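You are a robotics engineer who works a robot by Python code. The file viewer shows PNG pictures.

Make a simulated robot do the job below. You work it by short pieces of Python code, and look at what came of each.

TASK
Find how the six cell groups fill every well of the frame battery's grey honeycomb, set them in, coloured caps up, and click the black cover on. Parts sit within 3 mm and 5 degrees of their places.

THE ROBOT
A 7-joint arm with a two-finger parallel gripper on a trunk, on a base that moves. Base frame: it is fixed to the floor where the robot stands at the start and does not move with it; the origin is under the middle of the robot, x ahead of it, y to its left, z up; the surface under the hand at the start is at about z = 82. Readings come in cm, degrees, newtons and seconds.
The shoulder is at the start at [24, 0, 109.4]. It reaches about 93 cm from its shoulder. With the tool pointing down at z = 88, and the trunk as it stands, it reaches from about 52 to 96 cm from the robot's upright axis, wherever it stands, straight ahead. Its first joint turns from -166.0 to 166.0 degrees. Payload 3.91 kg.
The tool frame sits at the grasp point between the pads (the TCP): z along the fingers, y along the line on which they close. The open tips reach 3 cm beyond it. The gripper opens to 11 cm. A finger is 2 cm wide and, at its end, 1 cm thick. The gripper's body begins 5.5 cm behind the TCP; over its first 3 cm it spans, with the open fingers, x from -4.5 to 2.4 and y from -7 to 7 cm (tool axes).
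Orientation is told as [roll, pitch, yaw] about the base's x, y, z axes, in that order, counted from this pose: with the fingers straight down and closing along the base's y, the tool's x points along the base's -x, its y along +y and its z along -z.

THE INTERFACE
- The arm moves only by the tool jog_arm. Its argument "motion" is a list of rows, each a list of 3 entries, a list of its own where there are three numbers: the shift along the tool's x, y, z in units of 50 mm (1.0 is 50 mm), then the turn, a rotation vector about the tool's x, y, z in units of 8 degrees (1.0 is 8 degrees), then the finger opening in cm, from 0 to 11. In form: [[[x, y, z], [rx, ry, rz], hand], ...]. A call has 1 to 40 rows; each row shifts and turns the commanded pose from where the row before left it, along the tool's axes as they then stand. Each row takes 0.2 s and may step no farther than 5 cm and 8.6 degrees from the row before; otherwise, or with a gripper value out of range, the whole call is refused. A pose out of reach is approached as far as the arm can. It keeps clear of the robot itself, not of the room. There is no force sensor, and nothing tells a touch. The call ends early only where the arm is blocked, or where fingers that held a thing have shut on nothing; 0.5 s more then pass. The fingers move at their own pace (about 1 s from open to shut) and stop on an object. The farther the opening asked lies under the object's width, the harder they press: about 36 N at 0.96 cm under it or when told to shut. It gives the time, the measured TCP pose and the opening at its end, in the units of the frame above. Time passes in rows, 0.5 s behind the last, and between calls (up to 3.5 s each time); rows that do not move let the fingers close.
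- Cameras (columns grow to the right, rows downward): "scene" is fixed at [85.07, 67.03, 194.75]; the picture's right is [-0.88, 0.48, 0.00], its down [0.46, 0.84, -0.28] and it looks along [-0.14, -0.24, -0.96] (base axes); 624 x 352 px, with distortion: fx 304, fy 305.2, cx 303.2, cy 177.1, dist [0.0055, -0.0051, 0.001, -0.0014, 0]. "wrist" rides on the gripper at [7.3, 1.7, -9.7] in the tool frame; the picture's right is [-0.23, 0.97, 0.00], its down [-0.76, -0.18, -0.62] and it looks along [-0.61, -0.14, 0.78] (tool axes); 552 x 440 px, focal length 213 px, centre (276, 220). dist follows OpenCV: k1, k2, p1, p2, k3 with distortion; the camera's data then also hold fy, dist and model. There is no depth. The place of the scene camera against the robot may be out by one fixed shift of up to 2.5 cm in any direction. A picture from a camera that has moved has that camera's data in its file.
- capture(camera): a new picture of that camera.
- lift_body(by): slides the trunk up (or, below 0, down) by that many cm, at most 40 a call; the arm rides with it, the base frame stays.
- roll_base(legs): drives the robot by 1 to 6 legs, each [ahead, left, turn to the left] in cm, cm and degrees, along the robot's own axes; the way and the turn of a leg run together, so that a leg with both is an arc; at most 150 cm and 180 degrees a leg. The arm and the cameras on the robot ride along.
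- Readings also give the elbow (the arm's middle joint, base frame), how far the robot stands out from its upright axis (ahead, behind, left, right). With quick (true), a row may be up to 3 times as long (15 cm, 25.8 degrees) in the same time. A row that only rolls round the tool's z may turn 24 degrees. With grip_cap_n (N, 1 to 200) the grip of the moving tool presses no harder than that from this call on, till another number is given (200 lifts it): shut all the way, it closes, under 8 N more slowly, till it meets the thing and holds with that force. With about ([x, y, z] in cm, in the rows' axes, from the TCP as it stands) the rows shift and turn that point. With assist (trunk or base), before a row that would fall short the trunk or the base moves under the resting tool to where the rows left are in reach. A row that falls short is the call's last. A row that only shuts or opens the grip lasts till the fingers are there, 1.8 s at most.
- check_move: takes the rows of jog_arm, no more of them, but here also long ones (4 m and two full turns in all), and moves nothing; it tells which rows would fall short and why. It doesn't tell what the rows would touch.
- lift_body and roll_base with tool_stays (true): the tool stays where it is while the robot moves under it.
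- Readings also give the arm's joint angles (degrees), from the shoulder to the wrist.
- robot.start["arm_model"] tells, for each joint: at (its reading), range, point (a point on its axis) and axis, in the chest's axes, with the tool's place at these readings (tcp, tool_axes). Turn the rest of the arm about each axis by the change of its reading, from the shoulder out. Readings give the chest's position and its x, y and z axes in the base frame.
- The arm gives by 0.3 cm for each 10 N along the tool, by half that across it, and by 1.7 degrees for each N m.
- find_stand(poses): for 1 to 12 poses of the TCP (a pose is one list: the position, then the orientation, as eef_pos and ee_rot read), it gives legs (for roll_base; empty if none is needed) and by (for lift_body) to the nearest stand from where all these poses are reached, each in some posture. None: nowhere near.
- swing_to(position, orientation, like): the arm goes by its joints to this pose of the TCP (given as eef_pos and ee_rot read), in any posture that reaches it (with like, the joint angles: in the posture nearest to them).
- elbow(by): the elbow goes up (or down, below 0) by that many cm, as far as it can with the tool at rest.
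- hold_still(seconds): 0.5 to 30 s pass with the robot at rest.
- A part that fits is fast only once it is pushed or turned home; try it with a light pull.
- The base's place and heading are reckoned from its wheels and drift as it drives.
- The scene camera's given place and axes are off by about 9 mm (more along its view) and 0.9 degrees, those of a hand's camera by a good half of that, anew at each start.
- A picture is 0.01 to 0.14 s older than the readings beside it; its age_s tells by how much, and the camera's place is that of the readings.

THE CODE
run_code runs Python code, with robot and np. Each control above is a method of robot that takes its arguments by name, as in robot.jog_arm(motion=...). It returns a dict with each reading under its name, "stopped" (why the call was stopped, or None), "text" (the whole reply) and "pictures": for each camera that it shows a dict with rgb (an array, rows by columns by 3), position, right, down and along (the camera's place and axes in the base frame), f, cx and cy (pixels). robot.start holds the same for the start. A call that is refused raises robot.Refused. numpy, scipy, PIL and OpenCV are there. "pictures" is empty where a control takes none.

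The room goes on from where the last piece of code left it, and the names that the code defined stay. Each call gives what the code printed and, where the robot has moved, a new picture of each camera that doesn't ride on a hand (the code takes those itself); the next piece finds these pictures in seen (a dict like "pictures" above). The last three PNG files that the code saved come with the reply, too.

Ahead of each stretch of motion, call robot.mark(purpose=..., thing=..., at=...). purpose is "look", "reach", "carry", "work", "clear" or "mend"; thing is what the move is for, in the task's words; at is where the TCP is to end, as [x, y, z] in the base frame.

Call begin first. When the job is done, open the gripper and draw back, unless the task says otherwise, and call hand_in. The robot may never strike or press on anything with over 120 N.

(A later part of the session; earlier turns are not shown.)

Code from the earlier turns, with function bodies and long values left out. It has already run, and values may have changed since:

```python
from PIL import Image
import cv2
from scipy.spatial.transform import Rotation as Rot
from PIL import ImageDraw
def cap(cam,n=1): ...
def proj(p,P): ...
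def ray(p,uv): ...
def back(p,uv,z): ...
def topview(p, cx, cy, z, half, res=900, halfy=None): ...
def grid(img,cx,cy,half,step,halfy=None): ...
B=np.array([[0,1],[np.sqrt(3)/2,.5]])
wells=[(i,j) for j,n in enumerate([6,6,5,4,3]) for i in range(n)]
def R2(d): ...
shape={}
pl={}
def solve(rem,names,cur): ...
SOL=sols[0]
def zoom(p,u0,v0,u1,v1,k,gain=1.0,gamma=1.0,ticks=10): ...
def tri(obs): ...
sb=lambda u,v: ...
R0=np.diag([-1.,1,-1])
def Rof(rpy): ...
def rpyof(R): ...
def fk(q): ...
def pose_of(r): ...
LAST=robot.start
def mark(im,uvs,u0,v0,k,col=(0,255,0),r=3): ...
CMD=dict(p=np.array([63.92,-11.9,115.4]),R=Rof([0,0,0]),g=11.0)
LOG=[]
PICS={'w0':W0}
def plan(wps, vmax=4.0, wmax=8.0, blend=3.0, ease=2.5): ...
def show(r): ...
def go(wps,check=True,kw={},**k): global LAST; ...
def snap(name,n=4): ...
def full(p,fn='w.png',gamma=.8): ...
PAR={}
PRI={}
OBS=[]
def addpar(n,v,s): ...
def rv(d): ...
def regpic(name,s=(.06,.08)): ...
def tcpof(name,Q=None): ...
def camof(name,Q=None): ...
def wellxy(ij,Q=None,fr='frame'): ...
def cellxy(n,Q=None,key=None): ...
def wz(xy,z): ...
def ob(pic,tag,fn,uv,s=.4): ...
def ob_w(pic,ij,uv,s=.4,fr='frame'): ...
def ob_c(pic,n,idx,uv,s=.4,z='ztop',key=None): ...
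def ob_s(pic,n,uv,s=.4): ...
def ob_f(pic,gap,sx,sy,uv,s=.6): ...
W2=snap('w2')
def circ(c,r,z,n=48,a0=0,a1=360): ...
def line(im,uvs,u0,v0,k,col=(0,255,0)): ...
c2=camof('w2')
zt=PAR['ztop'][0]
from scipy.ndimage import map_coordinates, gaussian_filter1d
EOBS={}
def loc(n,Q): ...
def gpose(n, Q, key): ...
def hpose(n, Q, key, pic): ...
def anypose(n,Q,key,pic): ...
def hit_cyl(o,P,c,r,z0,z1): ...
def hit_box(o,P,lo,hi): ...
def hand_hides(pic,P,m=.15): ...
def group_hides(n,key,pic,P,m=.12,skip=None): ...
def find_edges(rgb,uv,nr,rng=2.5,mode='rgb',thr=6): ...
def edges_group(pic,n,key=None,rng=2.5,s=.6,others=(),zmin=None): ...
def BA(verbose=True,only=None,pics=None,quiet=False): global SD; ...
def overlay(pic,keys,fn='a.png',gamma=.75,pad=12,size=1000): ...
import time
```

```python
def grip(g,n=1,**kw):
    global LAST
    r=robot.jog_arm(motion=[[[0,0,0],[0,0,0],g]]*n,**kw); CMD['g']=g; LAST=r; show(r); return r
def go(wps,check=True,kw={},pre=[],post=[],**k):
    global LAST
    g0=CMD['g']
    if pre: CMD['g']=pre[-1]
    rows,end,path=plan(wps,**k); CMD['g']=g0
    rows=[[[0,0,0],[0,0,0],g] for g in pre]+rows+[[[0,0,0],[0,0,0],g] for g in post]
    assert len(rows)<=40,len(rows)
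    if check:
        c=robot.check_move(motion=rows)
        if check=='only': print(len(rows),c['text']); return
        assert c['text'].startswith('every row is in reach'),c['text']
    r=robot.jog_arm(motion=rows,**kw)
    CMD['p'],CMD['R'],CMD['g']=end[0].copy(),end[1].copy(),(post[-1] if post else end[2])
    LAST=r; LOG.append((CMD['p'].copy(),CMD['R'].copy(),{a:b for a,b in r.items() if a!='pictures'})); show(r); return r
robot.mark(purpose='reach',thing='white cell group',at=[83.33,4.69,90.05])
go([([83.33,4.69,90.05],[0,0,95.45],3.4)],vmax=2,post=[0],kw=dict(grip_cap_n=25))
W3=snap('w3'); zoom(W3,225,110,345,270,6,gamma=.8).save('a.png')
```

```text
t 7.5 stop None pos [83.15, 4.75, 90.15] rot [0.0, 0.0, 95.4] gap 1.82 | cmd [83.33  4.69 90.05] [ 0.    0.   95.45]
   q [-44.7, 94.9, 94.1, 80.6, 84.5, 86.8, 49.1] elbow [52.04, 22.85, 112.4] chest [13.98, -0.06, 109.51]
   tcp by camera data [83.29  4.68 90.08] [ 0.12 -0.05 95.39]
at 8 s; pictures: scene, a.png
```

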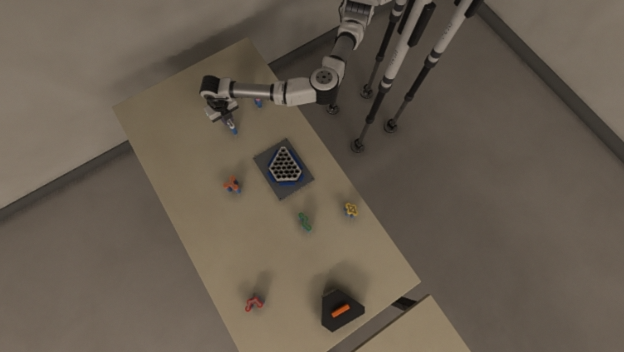

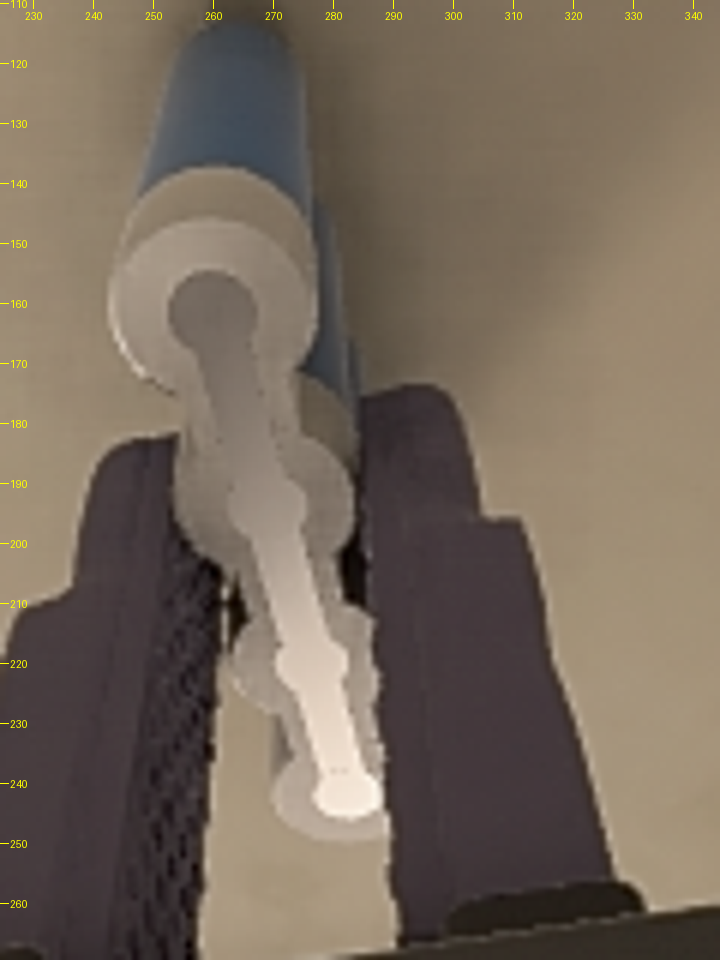

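```python
tg=wellxy([0,2.5]); yw=PAR['frame'][2]+30; print(tg,yw)
robot.mark(purpose='carry',thing='white cell group',at=[float(tg[0]),float(tg[1]),91.5])
go([([83.33,4.69,94],[0,0,95.45],0),([82,9,98],[0,0,85],0),([*tg,98.5],[0,0,yw],0),([*tg,96.3],[0,0,yw],0)],vmax=3.5,wmax=7.5)
W4=snap('w4'); full(W4); zoom(W4,225,90,405,260,6,gamma=.8).save('a.png')
```

```text
[74.22 28.21] 33.26558190328089
t 10.4 stop None pos [74.13, 28.2, 96.19] rot [0.2, -0.1, 33.5] gap 1.82 | cmd [74.22 28.21 96.3 ] [ 0.    0.   33.27]
   q [-72.0, 96.6, 86.6, 84.6, 83.9, 94.0, 133.4] elbow [38.41, 32.98, 113.87] chest [14.0, -0.06, 109.51]
   tcp by camera data [74.09 28.21 96.14] [ 0.31 -0.1  33.57]
at 10 s; pictures: scene, w.png, a.png
```

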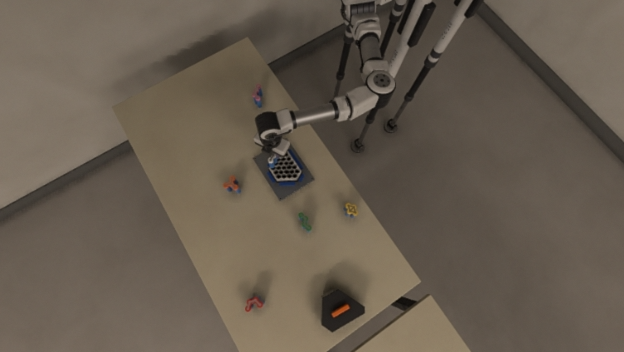

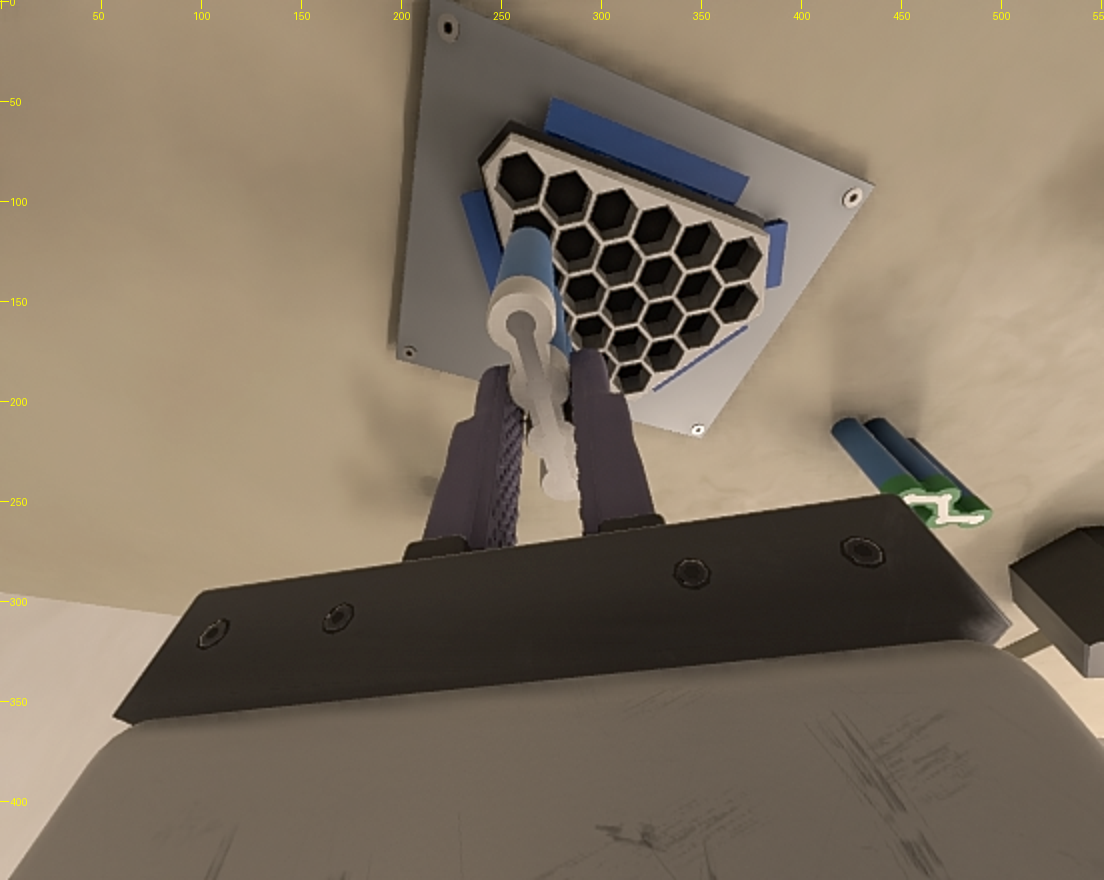

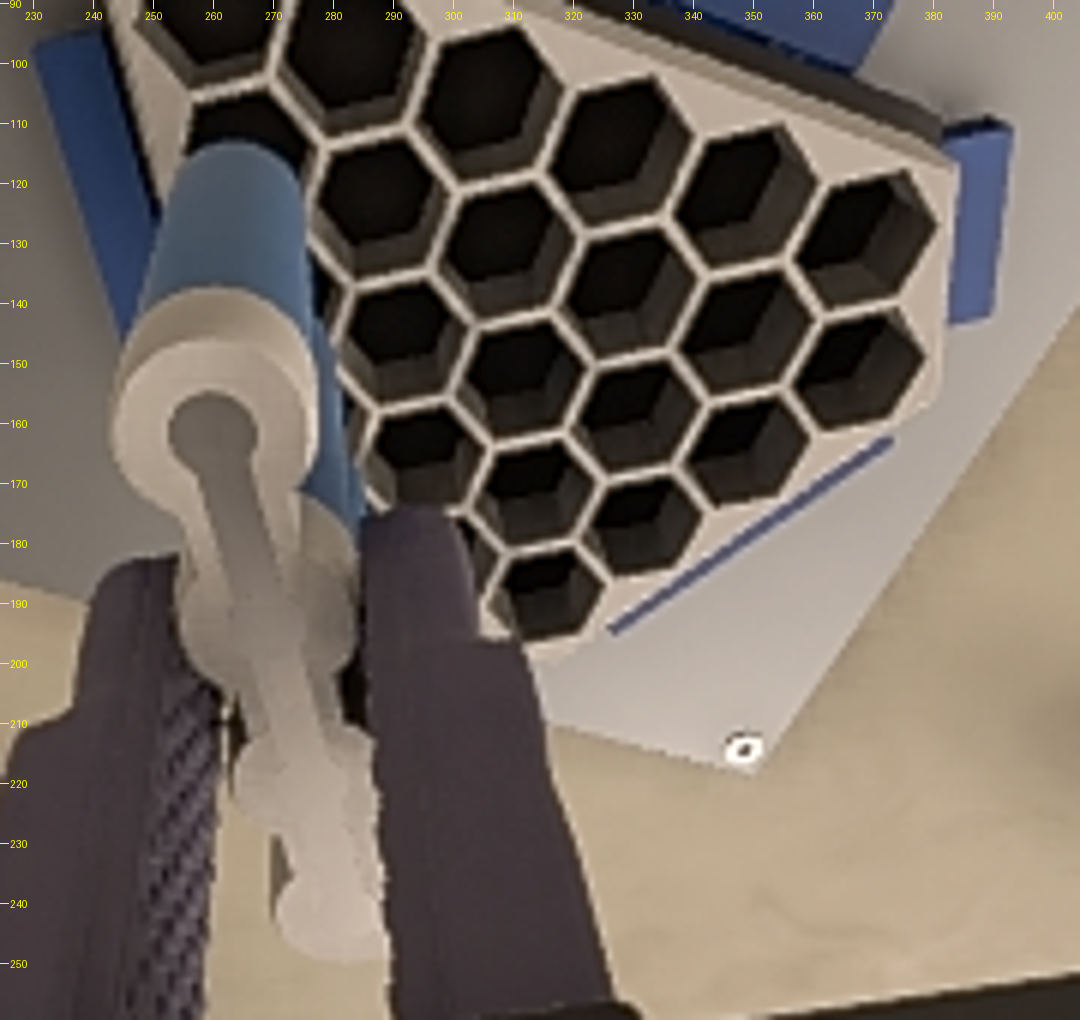

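```python
addpar('wr',.93,.1)
def edges_frame(pic,others=(),rng=1.5,s=.6,fr='frame',ridge=False):
    cam=camof(pic); W=[];A=[];T=[]
    for w_ in wells:
        for k in range(6):
            for t in(-.25,.25): W.append(w_);A.append(np.radians(90+60*k));T.append(t)
    W,A,T=map(np.array,(W,A,T))
    def mk(W,A,T):
        def fn(Q):
            a=A+np.radians(Q[fr][2]); n=np.stack([np.cos(a),np.sin(a)],1); t=np.stack([-np.sin(a),np.cos(a)],1)
            return wz(wellxy(W,Q,fr)+n*Q['wr'][0]+t*T[:,None],Q['zh'])
        return fn
    P=mk(W,A,T)(PAR); uv=proj(cam,P); t=proj(cam,mk(W,A,T+.01)(PAR))-uv; t/=np.linalg.norm(t,axis=1)[:,None]; nr=np.stack([t[:,1],-t[:,0]],1)
    nr*=np.sign(((uv-proj(cam,wz(wellxy(W,PAR,fr),PAR['zh'])))*nr).sum(1))[:,None]
    vis=~hand_hides(pic,P,.25)
    for m,k in others: vis&=~group_hides(m,k,pic,P,.25)
    ss=np.arange(-rng-1,rng+1.01,.125); pts=uv[:,None,None]+ss[None,:,None,None]*nr[:,None,None]+np.array([-1,0,1])[None,None,:,None]*t[:,None,None]
    pr=map_coordinates(cam['rgb'].astype(float).mean(2),[pts[...,1],pts[...,0]],order=3,mode='nearest').mean(2)
    g=gaussian_filter1d(pr,2.5,axis=1,order=1)*8
    i=g[:,8:-8].argmax(1)+8; k=np.arange(len(uv)); a,b,c=g[k,i-1],g[k,i],g[k,i+1]
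    off=ss[i]+.125*np.clip(.5*(a-c)/(a-2*b+c-1e-9),-1,1); ok=(b>=a)&(b>=c)&(b>12)&vis
    EOBS[(pic,'frame')]=(pic,mk(W[ok],A[ok],T[ok]),(uv+off[:,None]*nr)[ok],nr[ok],s); return ok.sum()
def screw(pic,n,uv0=None,s=.4):
    c=camof(pic); uv=proj(c,wz(PAR[n],PAR['zs'])) if uv0 is None else np.array(uv0,float)
    g=c['rgb'].astype(np.float32).mean(2); d=cv2.GaussianBlur(g,(0,0),2.2)-cv2.GaussianBlur(g,(0,0),1.1)
    a=np.arange(-2.5,2.51,.05); U,V=np.meshgrid(uv[0]+a,uv[1]+a); m=map_coordinates(d,[V,U],order=3); i=m.argmax(); f=np.array([U.ravel()[i],V.ravel()[i]])
    print(n,f,f-proj(c,wz(PAR[n],PAR['zs']))); ob_s(pic,n,f,s)
def sethold(n,pic,key,src=None):
    p,R=tcpof(pic); H=R@R0.T; c=wz(cellxy(n,key=src).mean(0),PAR['ztop'])
    addpar(key,[*(H.T@(c-p)),0,0,PAR[src or n][2]-rpyof(R)[2]],[.2,.2,.05,1.5,1.5,3]); print(key,PAR[key])
regpic('w3');regpic('w4')
addpar('white3',PAR['white'],[.1,.05,1])
sethold('white','w3','Hwhite')
for n,uv in dict(s0=(223.4,13.4),s1=(204,175.8),s2=(425.7,98.2),s3=(348.5,214.3)).items(): screw('w4',n,uv)
BA(quiet=True)
for rng in(2.5,1.5,1.2):
    edges_group('w3','white','white3',rng);edges_group('w4','white','Hwhite',rng);edges_frame('w4',[('white','Hwhite')],min(rng,1.5))
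    if rng<2: edges_frame('w0',rng=1,s=.9);edges_frame('w1',rng=1,s=1.2)
    BA(quiet=rng>1.3)
overlay('w4',['Hwhite','frame'])
def heldcells(n,key,pic):
    p,R=hpose(n,PAR,key,pic); H=PAR['ztop'][0]-PAR['ztab'][0]
    return wz(loc(n,PAR),0)@R.T+p,wz(loc(n,PAR),-H)@R.T+p,R
top,bot,Rg=heldcells('white','Hwhite','w4'); print(top,bot,wellxy([(0,4),(0,3),(0,2),(0,1)]),Rg[:,2]*57.3,tcpof('w4')[0])
```

```text
Hwhite [  0.05  -0.02  -1.11   0.     0.   -89.96]
s0 [223.55  13.4 ] [ 1.83 -1.05]
s1 [204.05 176.3 ] [ 1.26 -0.06]
s2 [426.2  98.5] [ 2.32 -0.33]
s3 [347.05 211.8 ] [ 0.61 -2.99]
cost 445.5 n 1568
mount [0.115, 0.037, 0.108, -0.402, -0.285, -0.866] +- [0.04, 0.03, 0.06, 0.07, 0.07, 0.11]
scene [-0.9, 0.513, 1.705, -0.286, 0.072, -0.274] +- [0.88, 0.67, 0.55, 0.37, 0.43, 0.17]
pitch [2.029] +- [0.0]
ztop [88.944] +- [0.06]
ztab [82.146] +- [0.07]
zh [85.865] +- [0.07]
frame [69.931, 25.459, 3.584] +- [0.05, 0.05, 0.14]
fing [0.948, 3.002, 0.083] +- [0.02, 0.05, 0.02]
zs [83.001] +- [0.08]
s0 [66.475, 21.251] +- [0.05, 0.06]
s1 [80.926, 22.155] +- [0.06, 0.06]
s2 [65.266, 40.379] +- [0.08, 0.09]
s3 [79.443, 40.859] +- [0.1, 0.1]
pink [68.71, 1.968, 10.617] +- [0.04, 0.04, 0.16]
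white [82.979, 7.857, 5.518] +- [0.05, 0.04, 0.16]
orange [93.109, 28.717, 21.487] +- [0.1, 0.1, 1.89]
green [76.218, 56.784, 21.072] +- [0.19, 0.15, 2.48]
yellow [59.149, 60.156, -16.322] +- [0.2, 0.16, 3.57]
red [106.296, 69.732, 20.146] +- [0.23, 0.22, 2.43]
Pw0 [-0.019, 0.044, -0.005, 0.003, 0.038, -0.012] +- [0.05, 0.05, 0.05, 0.06, 0.07, 0.06]
Pw1 [-0.001, -0.03, 0.053, 0.007, 0.02, 0.038] +- [0.04, 0.04, 0.04, 0.06, 0.07, 0.05]
Pw2 [-0.0, 0.023, -0.036, 0.03, -0.034, 0.039] +- [0.04, 0.04, 0.04, 0.07, 0.07, 0.06]
dim [0.911, 0.894, 1.203] +- [0.0, 0.0, 0.02]
wr [0.926] +- [0.0]
Pw3 [0.01, -0.028, 0.021, 0.012, 0.05, -0.003] +- [0.05, 0.04, 0.04, 0.07, 0.07, 0.08]
Pw4 [0.03, -0.031, -0.036, -0.008, -0.014, -0.028] +- [0.05, 0.05, 0.04, 0.08, 0.08, 0.07]
white3 [82.955, 7.808, 5.764] +- [0.05, 0.04, 0.24]
Hwhite [0.082, 0.05, -1.111, -0.607, 0.293, -89.472] +- [0.03, 0.02, 0.04, 0.16, 0.18, 0.22]
[[76.74 29.97 95.05]
 [75.06 28.84 95.06]
 [73.37 27.7  95.07]
 [71.69 26.56 95.07]] [[76.74 29.92 88.26]
 [75.06 28.79 88.26]
 [73.38 27.65 88.27]
 [71.7  26.52 88.28]] [[76.69 29.95]
 [75.   28.83]
 [73.31 27.7 ]
 [71.62 26.58]] [-0.05  0.41 57.3 ] [74.17 28.18 96.18]
at 10 s; pictures: a.png
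```

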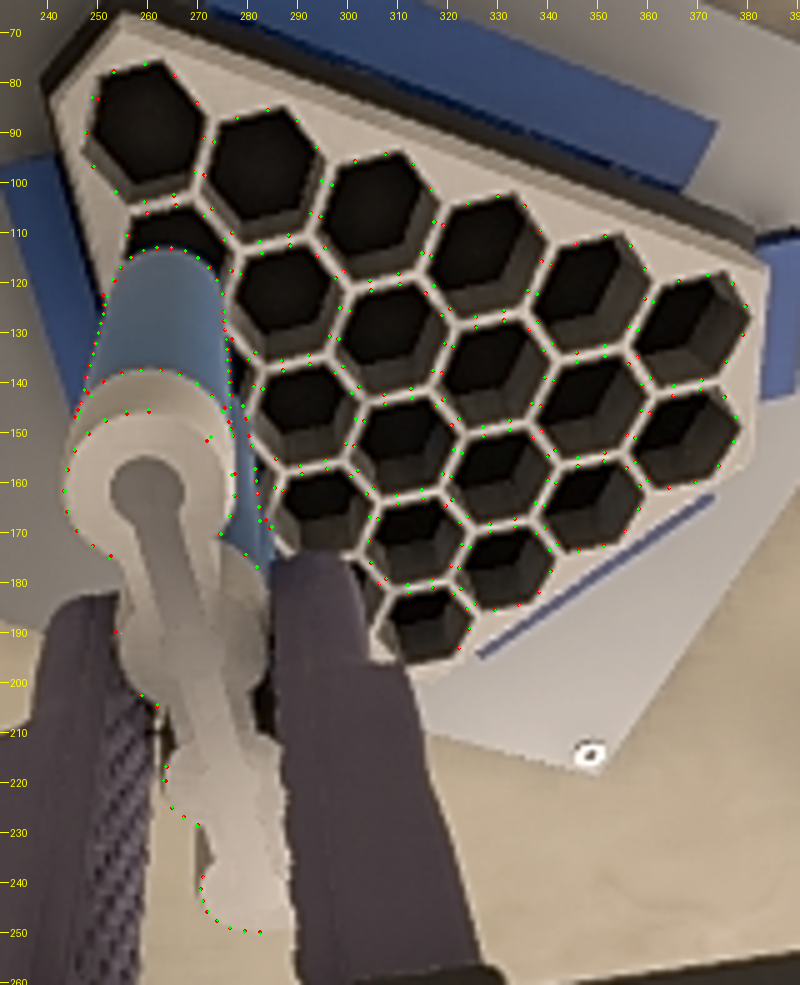

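```python
OBS[:]=[o for o in OBS if not(o[0]=='w4' and o[1]=='s3')]; ob_s('w4','s3',(348.5,214.3))
BA(verbose=['mount','frame','zh','ztop','Hwhite','pitch'])
c4=camof('w4'); im=zoom(c4,300,110,385,200,12,gamma=.55)
for w_ in[(4,2),(3,2),(5,1),(3,3),(4,1)]:
    c=wellxy(w_)
    for a in (0,60,120):
        t=np.radians(a+PAR['frame'][2]); v=c+.93/np.cos(np.pi/6)*np.array([np.cos(t),np.sin(t)])
        for d,col in((0,(0,255,0)),(1,(255,0,0)),(1.5,(255,255,0)),(2,(0,255,255))): mark(im,proj(c4,wz(v,PAR['zh']-d)),300,110,12,col,2)
im.save('a.png')
top,bot,Rg=heldcells('white','Hwhite','w4'); print(bot[:,:2]-wellxy([(0,4),(0,3),(0,2),(0,1)]),bot[:,2],Rg[:,2]*57.3,tcpof('w4')[0])
```

```text
cost 442.9 n 1568
mount [0.114, 0.039, 0.107, -0.394, -0.279, -0.869] +- [0.04, 0.03, 0.06, 0.07, 0.07, 0.11]
pitch [2.029] +- [0.0]
ztop [88.946] +- [0.06]
zh [85.857] +- [0.07]
frame [69.931, 25.457, 3.589] +- [0.05, 0.05, 0.14]
Hwhite [0.082, 0.05, -1.111, -0.616, 0.299, -89.47] +- [0.03, 0.02, 0.04, 0.16, 0.18, 0.22]
[[ 0.05 -0.03]
 [ 0.06 -0.04]
 [ 0.07 -0.05]
 [ 0.08 -0.07]] [88.25 88.26 88.27 88.27] [-0.04  0.43 57.3 ] [74.17 28.18 96.17]
at 10 s; pictures: a.png
```

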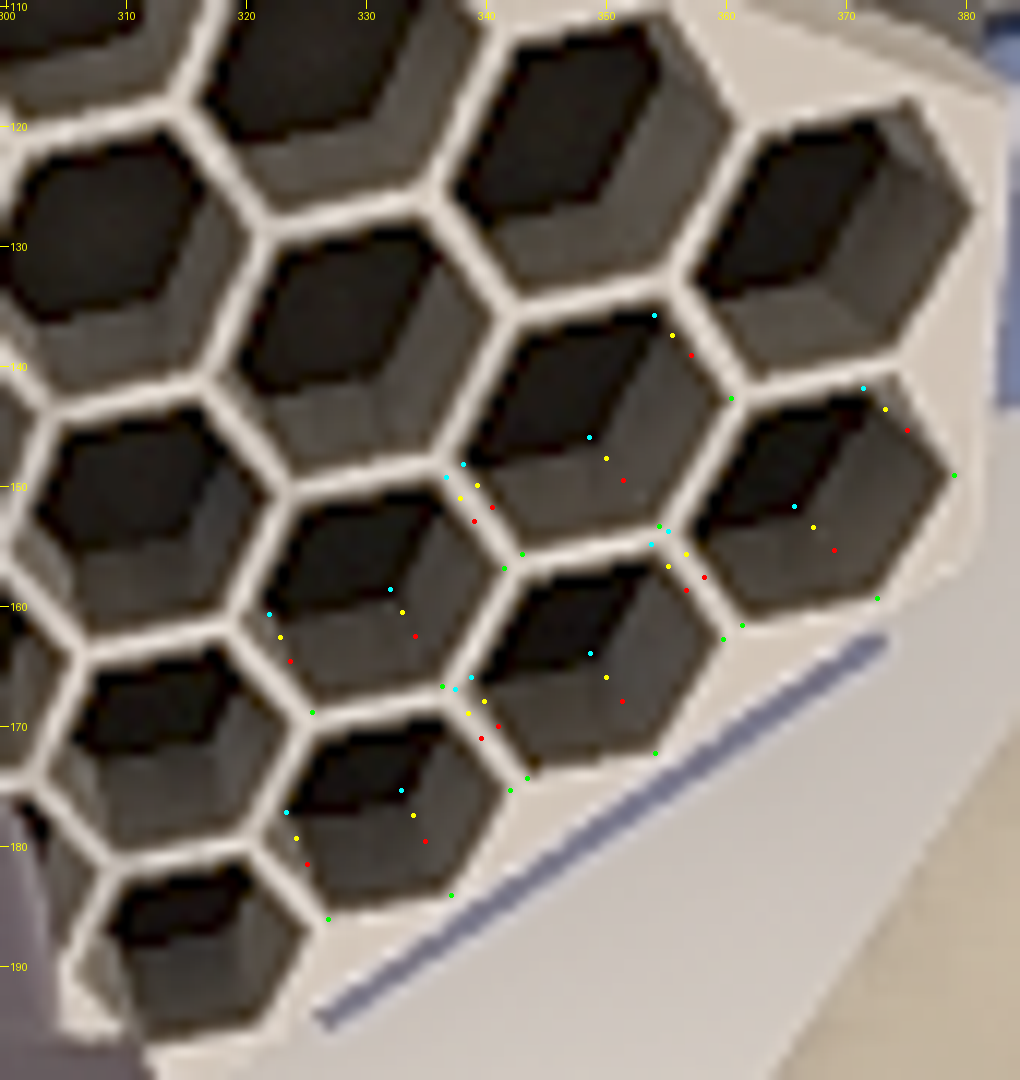

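```python
TG={}
def target(n,key,pic,fr='frame'):
    top,bot,Rg=heldcells(n,key,pic)
    k,c=min(pl[n][SOL[n]],key=lambda kc:np.abs((wellxy(kc[1],fr=fr)-wellxy(kc[1],fr=fr).mean(0))-(bot[:,:2]-bot[:,:2].mean(0))).sum()); TG[n]=(k,c)
    Rt=rv([0,0,PAR[fr][2]+60*k]); dR=Rt@Rg.T
    print('offsets of bottoms',(bot[:,:2]-wellxy(c,fr=fr)).round(3).tolist(),'over rim',bot[:,2]-PAR['zh'][0],'turn needed',np.degrees(Rot.from_matrix(dR).as_rotvec()))
    cp,cR=PICS[pic]['cmd']; b=bot.mean(0); t=wz(wellxy(c,fr=fr).mean(0),PAR['zh'])
    return t+dR@(cp-b),dR@cR     # commanded pose with the bottoms at the rim
def measure(pic,n,key,prev=None,others=(),fr='frame',zmin=None,rngs=(2.5,1.5,1.2),sp=[.05,.05,.04,.7,.7,.7],sz=None):
    if 'tcp' not in PICS[pic]: regpic(pic)
    if prev: addpar(key,PAR[prev],sp)
    for rng in rngs:
        a=edges_group(pic,n,key,rng,others=others,zmin=zmin);b=edges_frame(pic,[(n,key)]+list(others),min(rng,2),fr=fr)
        for m,k in others: edges_group(pic,m,k,min(rng,2),others=[(n,key)]+[o for o in others if o[0]!=m],zmin=PAR['zh'][0]+.3)
        BA(quiet=True,only=[key,'P'+pic],pics=[pic])
    BA(verbose=['mount',fr,'zh',key,'P'+pic]); print('edges',a,b)
    overlay(pic,[key,'frame']+[k for m,k in others])
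    return target(n,key,pic,fr)
pr,Rr=target('white','Hwhite','w4')
Z=np.array([0,0,1.])
go([(pr+.4*Z,Rr,0)],vmax=1.2)
snap('w5'); pr,Rr=measure('w5','white','Hwhite'); print(pr,rpyof(Rr))
```

```text
offsets of bottoms [[0.05, -0.025], [0.059, -0.039], [0.068, -0.052], [0.077, -0.065]] over rim [2.39 2.4  2.41 2.42] turn needed [ 0.43  0.04 -0.45]
t 11.5 stop None pos [74.17, 28.23, 94.17] rot [0.2, -0.2, 33.1] gap 1.82 | cmd [74.16 28.19 94.3 ] [ 0.38 -0.2  32.81]
   q [-72.2, 95.3, 87.9, 85.3, 85.2, 92.5, 133.7] elbow [38.12, 33.02, 112.47] chest [13.99, -0.05, 109.51]
   tcp by camera data [74.04 28.4  94.22] [ 0.3  -0.06 33.08]
cost 513.7 n 1859
mount [0.115, 0.04, 0.115, -0.395, -0.285, -0.854] +- [0.04, 0.03, 0.05, 0.06, 0.07, 0.1]
zh [85.841] +- [0.06]
frame [69.943, 25.468, 3.585] +- [0.04, 0.04, 0.12]
Hwhite [0.077, 0.046, -1.106, -0.295, 0.486, -89.389] +- [0.03, 0.02, 0.04, 0.14, 0.16, 0.18]
Pw5 [-0.015, -0.01, 0.009, 0.007, -0.003, -0.006] +- [0.04, 0.04, 0.04, 0.08, 0.08, 0.07]
edges 93 198
offsets of bottoms [[-0.057, 0.054], [-0.055, 0.051], [-0.053, 0.048], [-0.051, 0.045]] over rim [0.47 0.48 0.5  0.51] turn needed [ 0.22 -0.27 -0.11]
[74.17 28.11 93.81] [ 0.42 -0.55 32.7 ]
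at 12 s; pictures: scene, a.png
```

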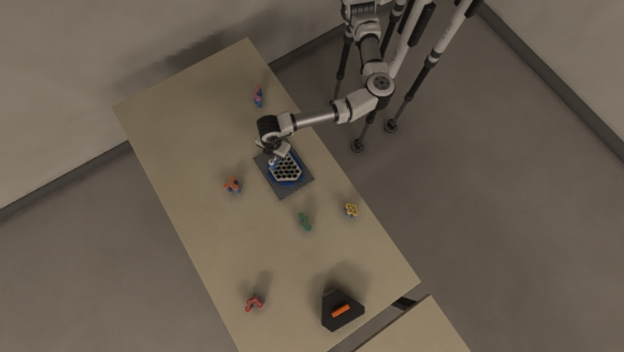

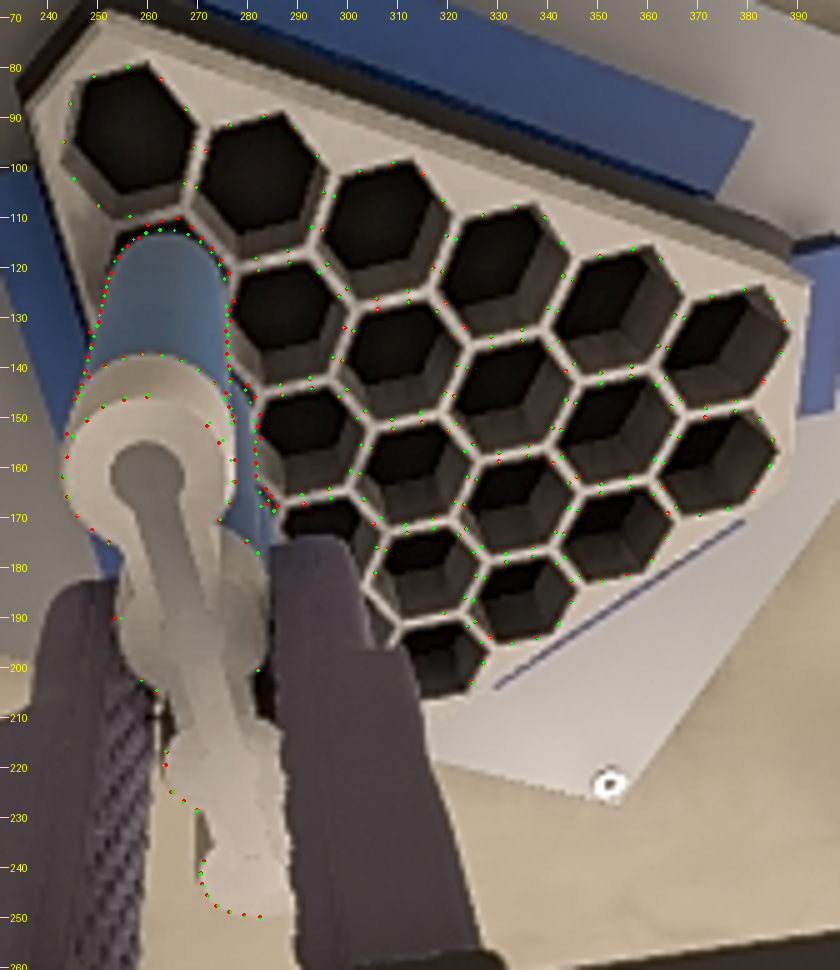

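```python
del EOBS[('w5','Hwhite')]
BA(verbose=['Hwhite']); pr,Rr=target('white','Hwhite','w5'); print(pr,rpyof(Rr))
edges_group('w3','white','Hwhite',1.2)
BA(verbose=['Hwhite']); pr,Rr=target('white','Hwhite','w5'); print(pr,rpyof(Rr))
ims=[]
for pic in('w3','w4','w5'):
    c=camof(pic); im=zoom(c,238,100,292,205,8,gamma=.7)
    mark(im,proj(camof('w4'),EOBS[('w4','Hwhite')][1](PAR)),238,100,8,(0,255,0),1); ims.append(np.array(im))
Image.fromarray(np.hstack(ims)).save('a.png')
for pic in('w1','w2','w3','w4','w5'): print(pic,tcpof(pic)[0]-PICS[pic]['cmd'][0],rpyof(tcpof(pic)[1])-rpyof(PICS[pic]['cmd'][1]))
```

```text
cost 446.8 n 1766
Hwhite [0.081, 0.05, -1.11, -0.612, 0.293, -89.484] +- [0.03, 0.02, 0.04, 0.16, 0.18, 0.22]
offsets of bottoms [[-0.011, 0.038], [-0.011, 0.037], [-0.011, 0.037], [-0.01, 0.036]] over rim [0.47 0.47 0.48 0.49] turn needed [ 0.38  0.06 -0.02]
[74.18 28.1  93.82] [ 0.74 -0.36 32.8 ]
cost 480.7 n 1856
Hwhite [0.087, 0.032, -1.116, -0.529, 0.23, -89.627] +- [0.03, 0.02, 0.04, 0.12, 0.14, 0.18]
offsets of bottoms [[0.015, 0.033], [0.012, 0.037], [0.01, 0.041], [0.007, 0.044]] over rim [0.44 0.44 0.45 0.45] turn needed [0.28 0.07 0.13]
[74.16 28.11 93.85] [ 0.66 -0.3  32.94]
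w1 [0.04 0.08 0.08] [0.17 0.   0.1 ]
w2 [-0.06  0.12 -0.08] [0.18 0.2  0.05]
w3 [-0.06 -0.01  0.07] [ 0.11 -0.04 -0.06]
w4 [-0.03 -0.02 -0.13] [ 0.23 -0.1   0.25]
w5 [-0.05  0.07 -0.06] [-0.13  0.07  0.27]
at 12 s; pictures: a.png
```

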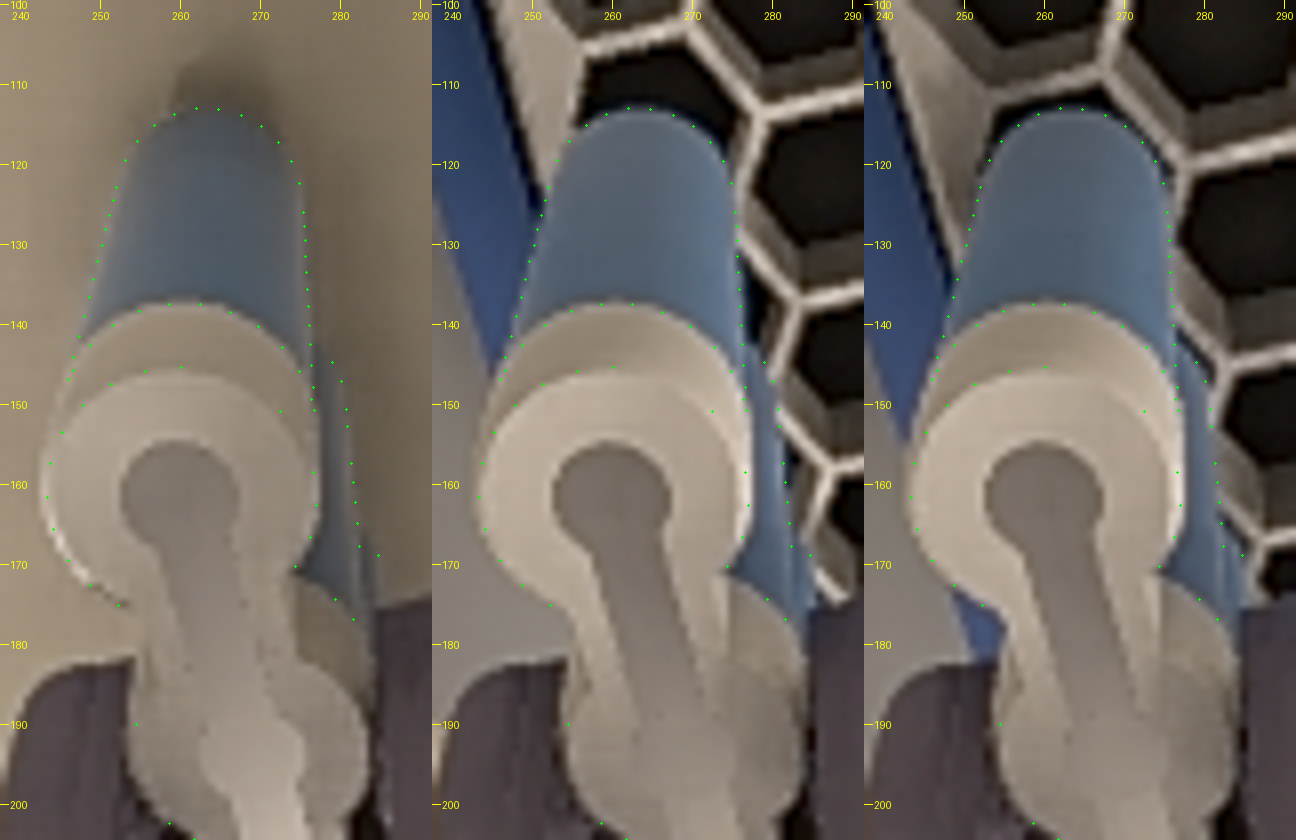

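```python
p0=CMD['p']+[-.01,-.035,0]
go([([p0[0],p0[1],94.2],CMD['R'],0),([p0[0],p0[1],93.1],CMD['R'],0)],vmax=.4)
W6=snap('w6'); regpic('w6')
for rng in(2.5,1.5,1.2):
    edges_frame('w6',[('white','Hwhite')],rng); BA(quiet=True,only=['Pw6'],pics=['w6'])
target('white','Hwhite','w6'); print(tcpof('w6')[0])
im=zoom(W6,228,95,312,215,8,gamma=.7); mark(im,proj(camof('w4'),EOBS[('w4','Hwhite')][1](PAR)),228,95,8,(0,255,0),1).save('a.png')
```

```text
t 12.8 stop None pos [74.1, 28.15, 93.15] rot [0.2, -0.2, 33.1] gap 1.82 | cmd [74.15 28.16 93.1 ] [ 0.38 -0.2  32.81]
   q [-72.2, 94.5, 88.7, 85.5, 85.9, 91.7, 133.5] elbow [38.23, 33.24, 112.24] chest [13.99, -0.05, 109.51]
   tcp by camera data [74.08 28.13 93.12] [ 0.23 -0.08 33.14]
offsets of bottoms [[0.021, -0.044], [0.019, -0.042], [0.018, -0.039], [0.016, -0.037]] over rim [-0.66 -0.65 -0.65 -0.65] turn needed [0.29 0.1  0.08]
[74.11 28.19 93.14]
at 13 s; pictures: scene, a.png
```

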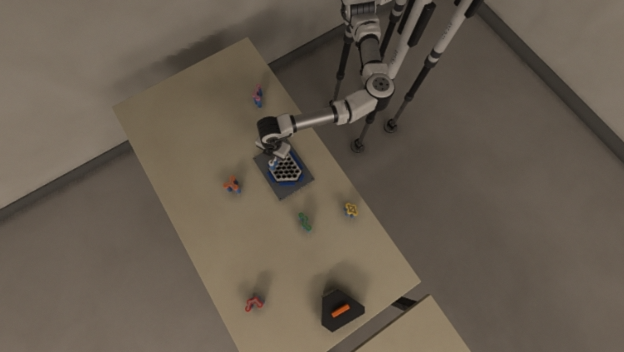

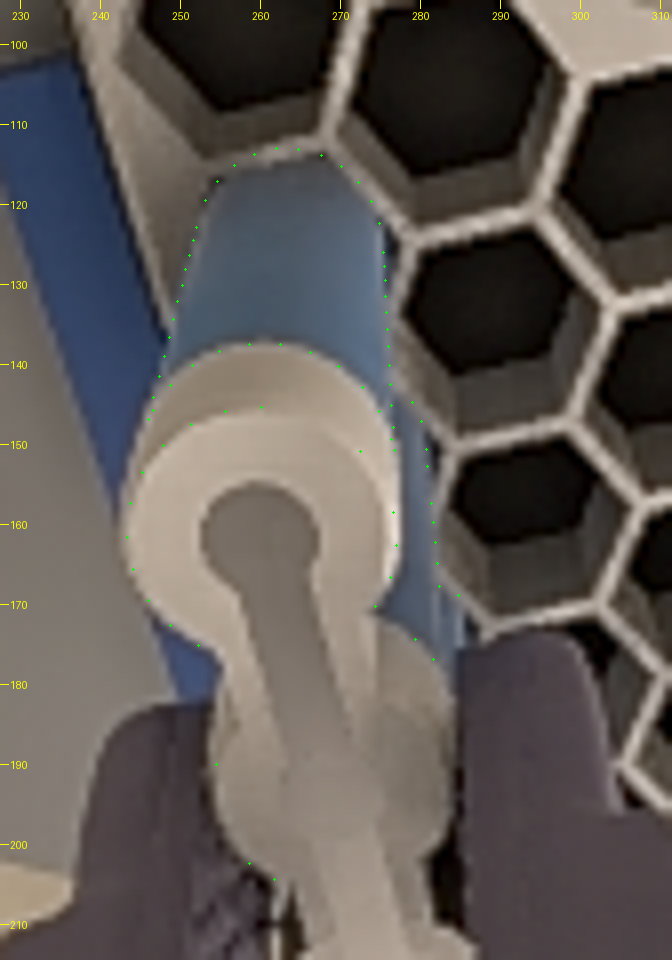

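```python
go([(CMD['p']-1.5*Z,CMD['R'],0)],vmax=.6)
def quick(pic,n,key,ref,others=(),fr='frame',fn='a.png'):
    p=snap(pic); regpic(pic)
    for rng in(2.5,1.5,1.2):
        edges_frame(pic,[(n,key)]+list(others),rng,fr=fr); BA(quiet=True,only=['P'+pic],pics=[pic])
    out=target(n,key,pic,fr); print('tcp-cmd',tcpof(pic)[0]-CMD['p'])
    uv=proj(camof(ref),EOBS[(ref,key)][1](PAR)); u0,v0=[int(a) for a in uv.min(0)-18]; u1,v1=[int(a) for a in uv.max(0)+18]; k=900//max(u1-u0,v1-v0)
    mark(zoom(p,u0,v0,u1,v1,k,gamma=.7),uv,u0,v0,k,(0,255,0),1).save(fn); return out
quick('w7','white','Hwhite','w4')
```

```text
t 14.0 stop None pos [74.17, 28.23, 92.04] rot [0.2, -0.3, 33.1] gap 1.82 | cmd [74.15 28.16 91.6 ] [ 0.38 -0.2  32.81]
   q [-72.2, 93.7, 89.5, 85.7, 86.7, 90.8, 133.4] elbow [38.1, 33.12, 111.84] chest [13.95, -0.06, 109.54]
   tcp by camera data [74.21 28.19 92.05] [ 0.31 -0.22 33.06]
offsets of bottoms [[0.038, -0.038], [0.036, -0.035], [0.034, -0.033], [0.032, -0.03]] over rim [-1.74 -1.74 -1.74 -1.74] turn needed [0.18 0.16 0.09]
tcp-cmd [-0.03  0.02  0.45]
at 14 s; pictures: scene, a.png
```

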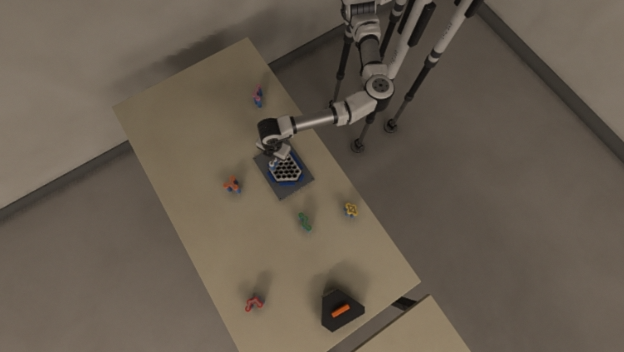

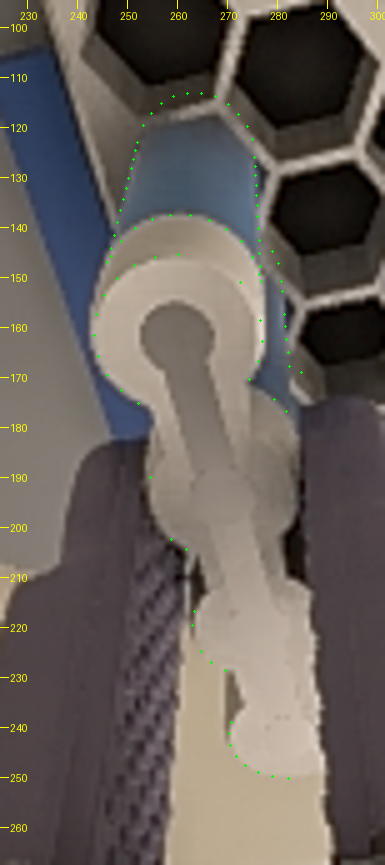

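```python
def pinkgrasp():
    c=cellxy('pink'); d=c[0]-c[3]; d/=np.linalg.norm(d); m=(c[0]+c[3])/2; n=np.array([d[1],-d[0]]); n*=np.sign((c.mean(0)-m)@n)
    return m+.3*n,np.degrees(np.arctan2(d[1],d[0]))-90
g,yw=pinkgrasp(); print(g,yw)
robot.mark(purpose='clear',thing='white cell group',at=[74.15,28.16,97])
grip(3.2)
p0=CMD['p'].copy(); R_=CMD['R'].copy()
robot.mark(purpose='reach',thing='pink cell group',at=[float(g[0]),float(g[1]),89.9])
go([(p0+5*Z,R_,3.4),([73.3,25,99],[0,0,26],4.5),([*g,97.5],[0,0,yw],9.5),([*g,94.3],[0,0,yw],9.5)])
W8=snap('w8'); full(W8); regpic('w8')
for rng in(3,1.5,1.2):
    edges_group('w8','pink',rng=rng); BA(quiet=True,only=['Pw8'],pics=['w8'])
BA(verbose=['mount','pink','Pw8','ztop']); overlay('w8',['pink']); print(pinkgrasp(),tcpof('w8')[0],rpyof(tcpof('w8')[1]))
```

```text
[67.61 -0.5 ] -30.286209058873503
t 15.0 stop None pos [74.05, 28.21, 91.54] rot [0.3, -0.2, 32.7] gap 3.24 | cmd [74.15 28.16 91.6 ] [ 0.38 -0.2  32.81]
   q [-72.3, 93.4, 89.8, 86.0, 86.9, 90.5, 133.5] elbow [38.28, 33.14, 111.75] chest [13.96, -0.07, 109.51]
t 17.9 stop None pos [67.54, -0.57, 94.31] rot [0.2, -0.1, -30.2] gap 9.32 | cmd [67.61 -0.5  94.3 ] [  0.     0.   -30.29]
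   q [-57.8, 95.5, 85.1, 116.6, 83.1, 91.9, 151.1] elbow [46.22, 28.46, 113.18] chest [13.98, -0.06, 109.51]
   tcp by camera data [67.49 -0.7  94.25] [  0.31  -0.03 -30.29]
cost 542.5 n 2424
mount [0.119, 0.052, 0.092, -0.374, -0.291, -0.818] +- [0.03, 0.02, 0.05, 0.06, 0.06, 0.09]
ztop [88.936] +- [0.06]
pink [68.709, 1.968, 10.694] +- [0.04, 0.03, 0.13]
Pw8 [0.011, -0.026, 0.034, -0.007, 0.01, -0.037] +- [0.04, 0.04, 0.04, 0.07, 0.07, 0.07]
(array([67.62, -0.5 ]), np.float64(-30.198897479767766)) [67.56 -0.62 94.32] [  0.25  -0.06 -30.28]
at 18 s; pictures: scene, w.png, a.png
```

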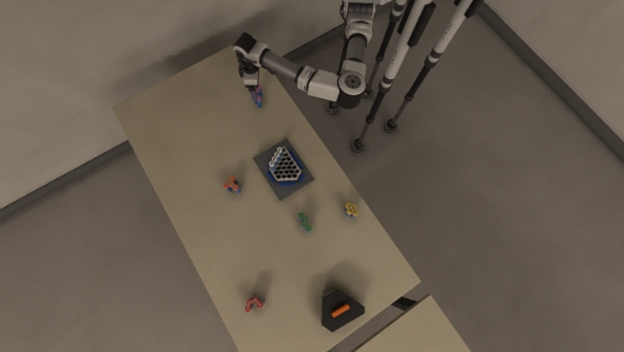

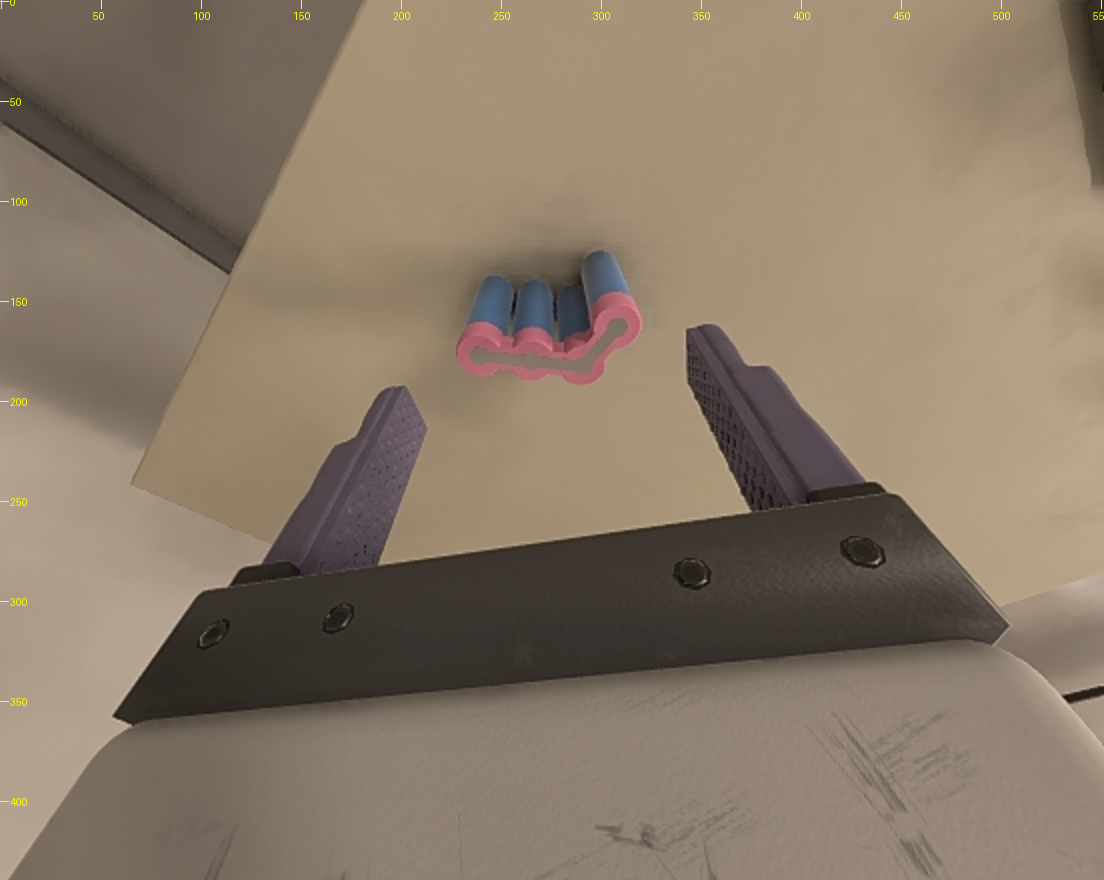

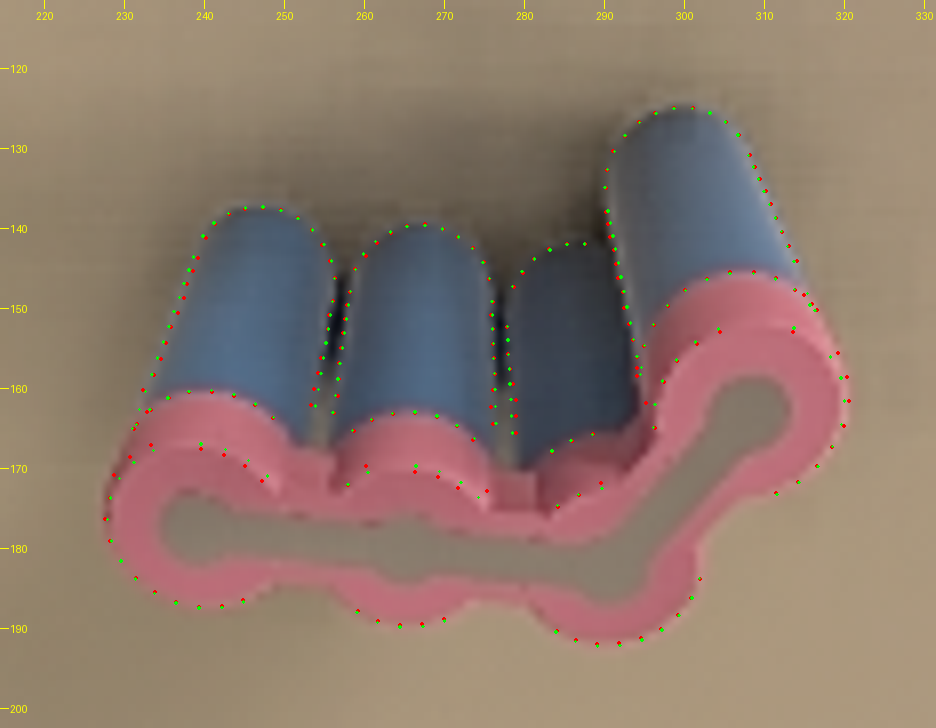

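```python
g,yw=pinkgrasp()
go([([g[0]+.05,g[1]+.05,89.95],[-.1,0,yw],8.4)],vmax=2,post=[0])
def heldfit(pic,n,key,rngs=(3,2,1.2)):
    for rng in rngs:
        edges_group(pic,n,key,rng); BA(quiet=True,only=[key],pics=[pic])
    print(key,PAR[key].round(3).tolist(),SD[key])
W9=snap('w9'); regpic('w9'); sethold('pink','w9','Gpink'); heldfit('w9','pink','Gpink'); overlay('w9',['Gpink'],pad=30)
```

```text
t 20.2 stop None pos [67.5, -0.46, 89.98] rot [0.0, 0.0, -30.2] gap 7.22 | cmd [67.67 -0.45 89.95] [ -0.1   0.  -30.2]
   q [-58.0, 92.6, 90.0, 117.0, 87.8, 88.8, 151.2] elbow [46.01, 28.28, 110.93] chest [13.98, -0.06, 109.51]
   tcp by camera data [67.49 -0.48 89.87] [  0.18  -0.03 -30.13]
Gpink [ 0.27  0.09 -1.    0.    0.   40.86]
Gpink [0.3, 0.086, -1.077, 0.06, 0.22, 40.905] [0.02 0.01 0.02 0.13 0.13 0.16]
at 20 s; pictures: scene, a.png
```

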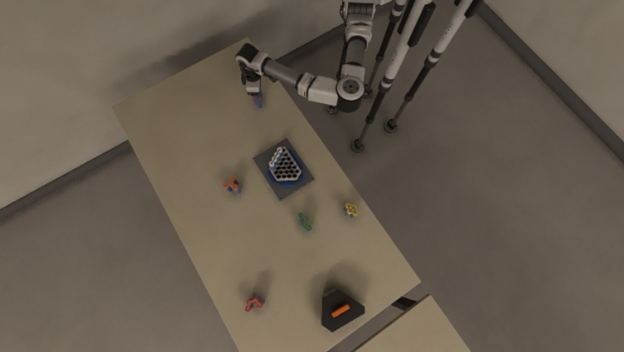

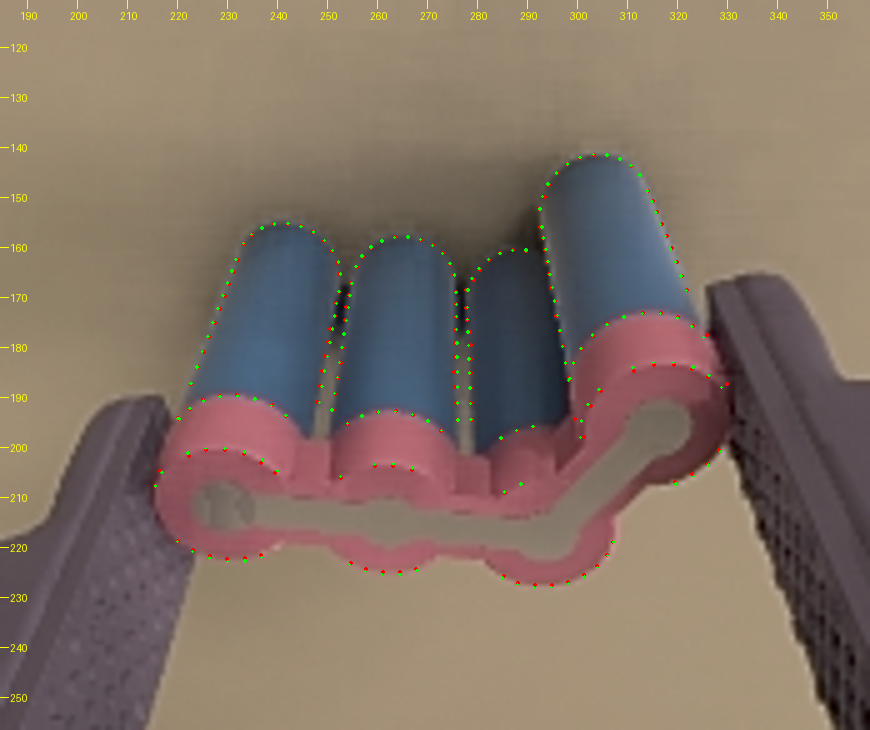

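```python
def placepose(n,key,k=None,fr='frame'):
    # TCP pose with the bottoms at the rim
    v=PAR[key]; kk,c=[a for a in pl[n][SOL[n]] if k is None or a[0]==k][0]
    Rt=rv([0,0,PAR[fr][2]+60*kk]); H=Rt@(rv([v[3],v[4],0])@rv([0,0,v[5]])).T
    top=wz(wellxy(c,fr=fr).mean(0),PAR['zh']+PAR['ztop']-PAR['ztab'])
    return top-H@v[:3],H@R0
def seatpar(n,fr='frame',key=None):
    k,c=TG[n]; key=key or 'T'+n; addpar(key,[*wellxy(c[0],fr=fr),PAR[fr][2]+60*k,PAR['zh'][0]+5.05],[.15,.15,1.5,.15]); return (n,key)
SEAT=[seatpar('white')]
pr,Rr=placepose('pink','Gpink'); print(pr,rpyof(Rr))
robot.mark(purpose='carry',thing='pink cell group',at=(pr-1.75*Z).tolist())
p0=CMD['p'].copy()
go([(p0+3.5*Z,CMD['R'],0),([68.3,7,100.5],[0,0,15],0),(pr+7*Z,Rr,0),(pr+5.9*Z,Rr,0)],vmax=3,wmax=8.3)
W10=snap('w10'); full(W10); regpic('w10')
addpar('Hpink',PAR['Gpink'],[.1,.05,.05,2,1,1]); heldfit('w10','pink','Hpink')
pr,Rr=measure('w10','pink','Hpink',others=SEAT,rngs=(2,1.5,1.2)); print(pr,rpyof(Rr),PAR['Twhite'],PRI['Twhite'][0])
```

```text
[71.42 27.72 93.69] [ -0.06  -0.22 142.63]
t 25.6 stop None pos [71.46, 27.79, 99.66] rot [-0.1, -0.3, 142.6] gap 7.22 | cmd [71.42 27.72 99.59] [ -0.06  -0.22 142.63]
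   q [-76.1, 106.9, 91.1, 89.7, 73.3, 89.2, 24.2] elbow [35.68, 32.38, 119.69] chest [14.03, -0.07, 109.32]
   tcp by camera data [71.51 27.77 99.49] [  0.04  -0.17 142.57]
Hpink [0.292, 0.085, -1.072, -0.032, 0.462, 40.663] [0.02 0.01 0.02 0.13 0.14 0.16]
cost 665.2 n 2937
mount [0.129, 0.055, 0.077, -0.373, -0.312, -0.823] +- [0.03, 0.02, 0.04, 0.05, 0.06, 0.08]
zh [85.812] +- [0.04]
frame [69.95, 25.481, 3.53] +- [0.03, 0.03, 0.1]
Pw10 [0.002, -0.008, -0.025, 0.007, 0.008, 0.011] +- [0.04, 0.04, 0.05, 0.08, 0.08, 0.07]
Hpink [0.29, 0.089, -1.06, -0.036, 0.487, 40.69] +- [0.03, 0.02, 0.03, 0.14, 0.16, 0.18]
edges 182 43
offsets of bottoms [[0.07, 0.008], [0.078, 0.008], [0.083, 0.001], [0.088, -0.006]] over rim [5.89 5.89 5.89 5.9 ] turn needed [0.1  0.23 0.24]
[71.38 27.7  93.7 ] [  0.    -0.46 142.87] [ 76.78  29.89 303.29  91.1 ] [ 76.72  29.96 303.53  90.86]
at 26 s; pictures: scene, w.png, a.png
```

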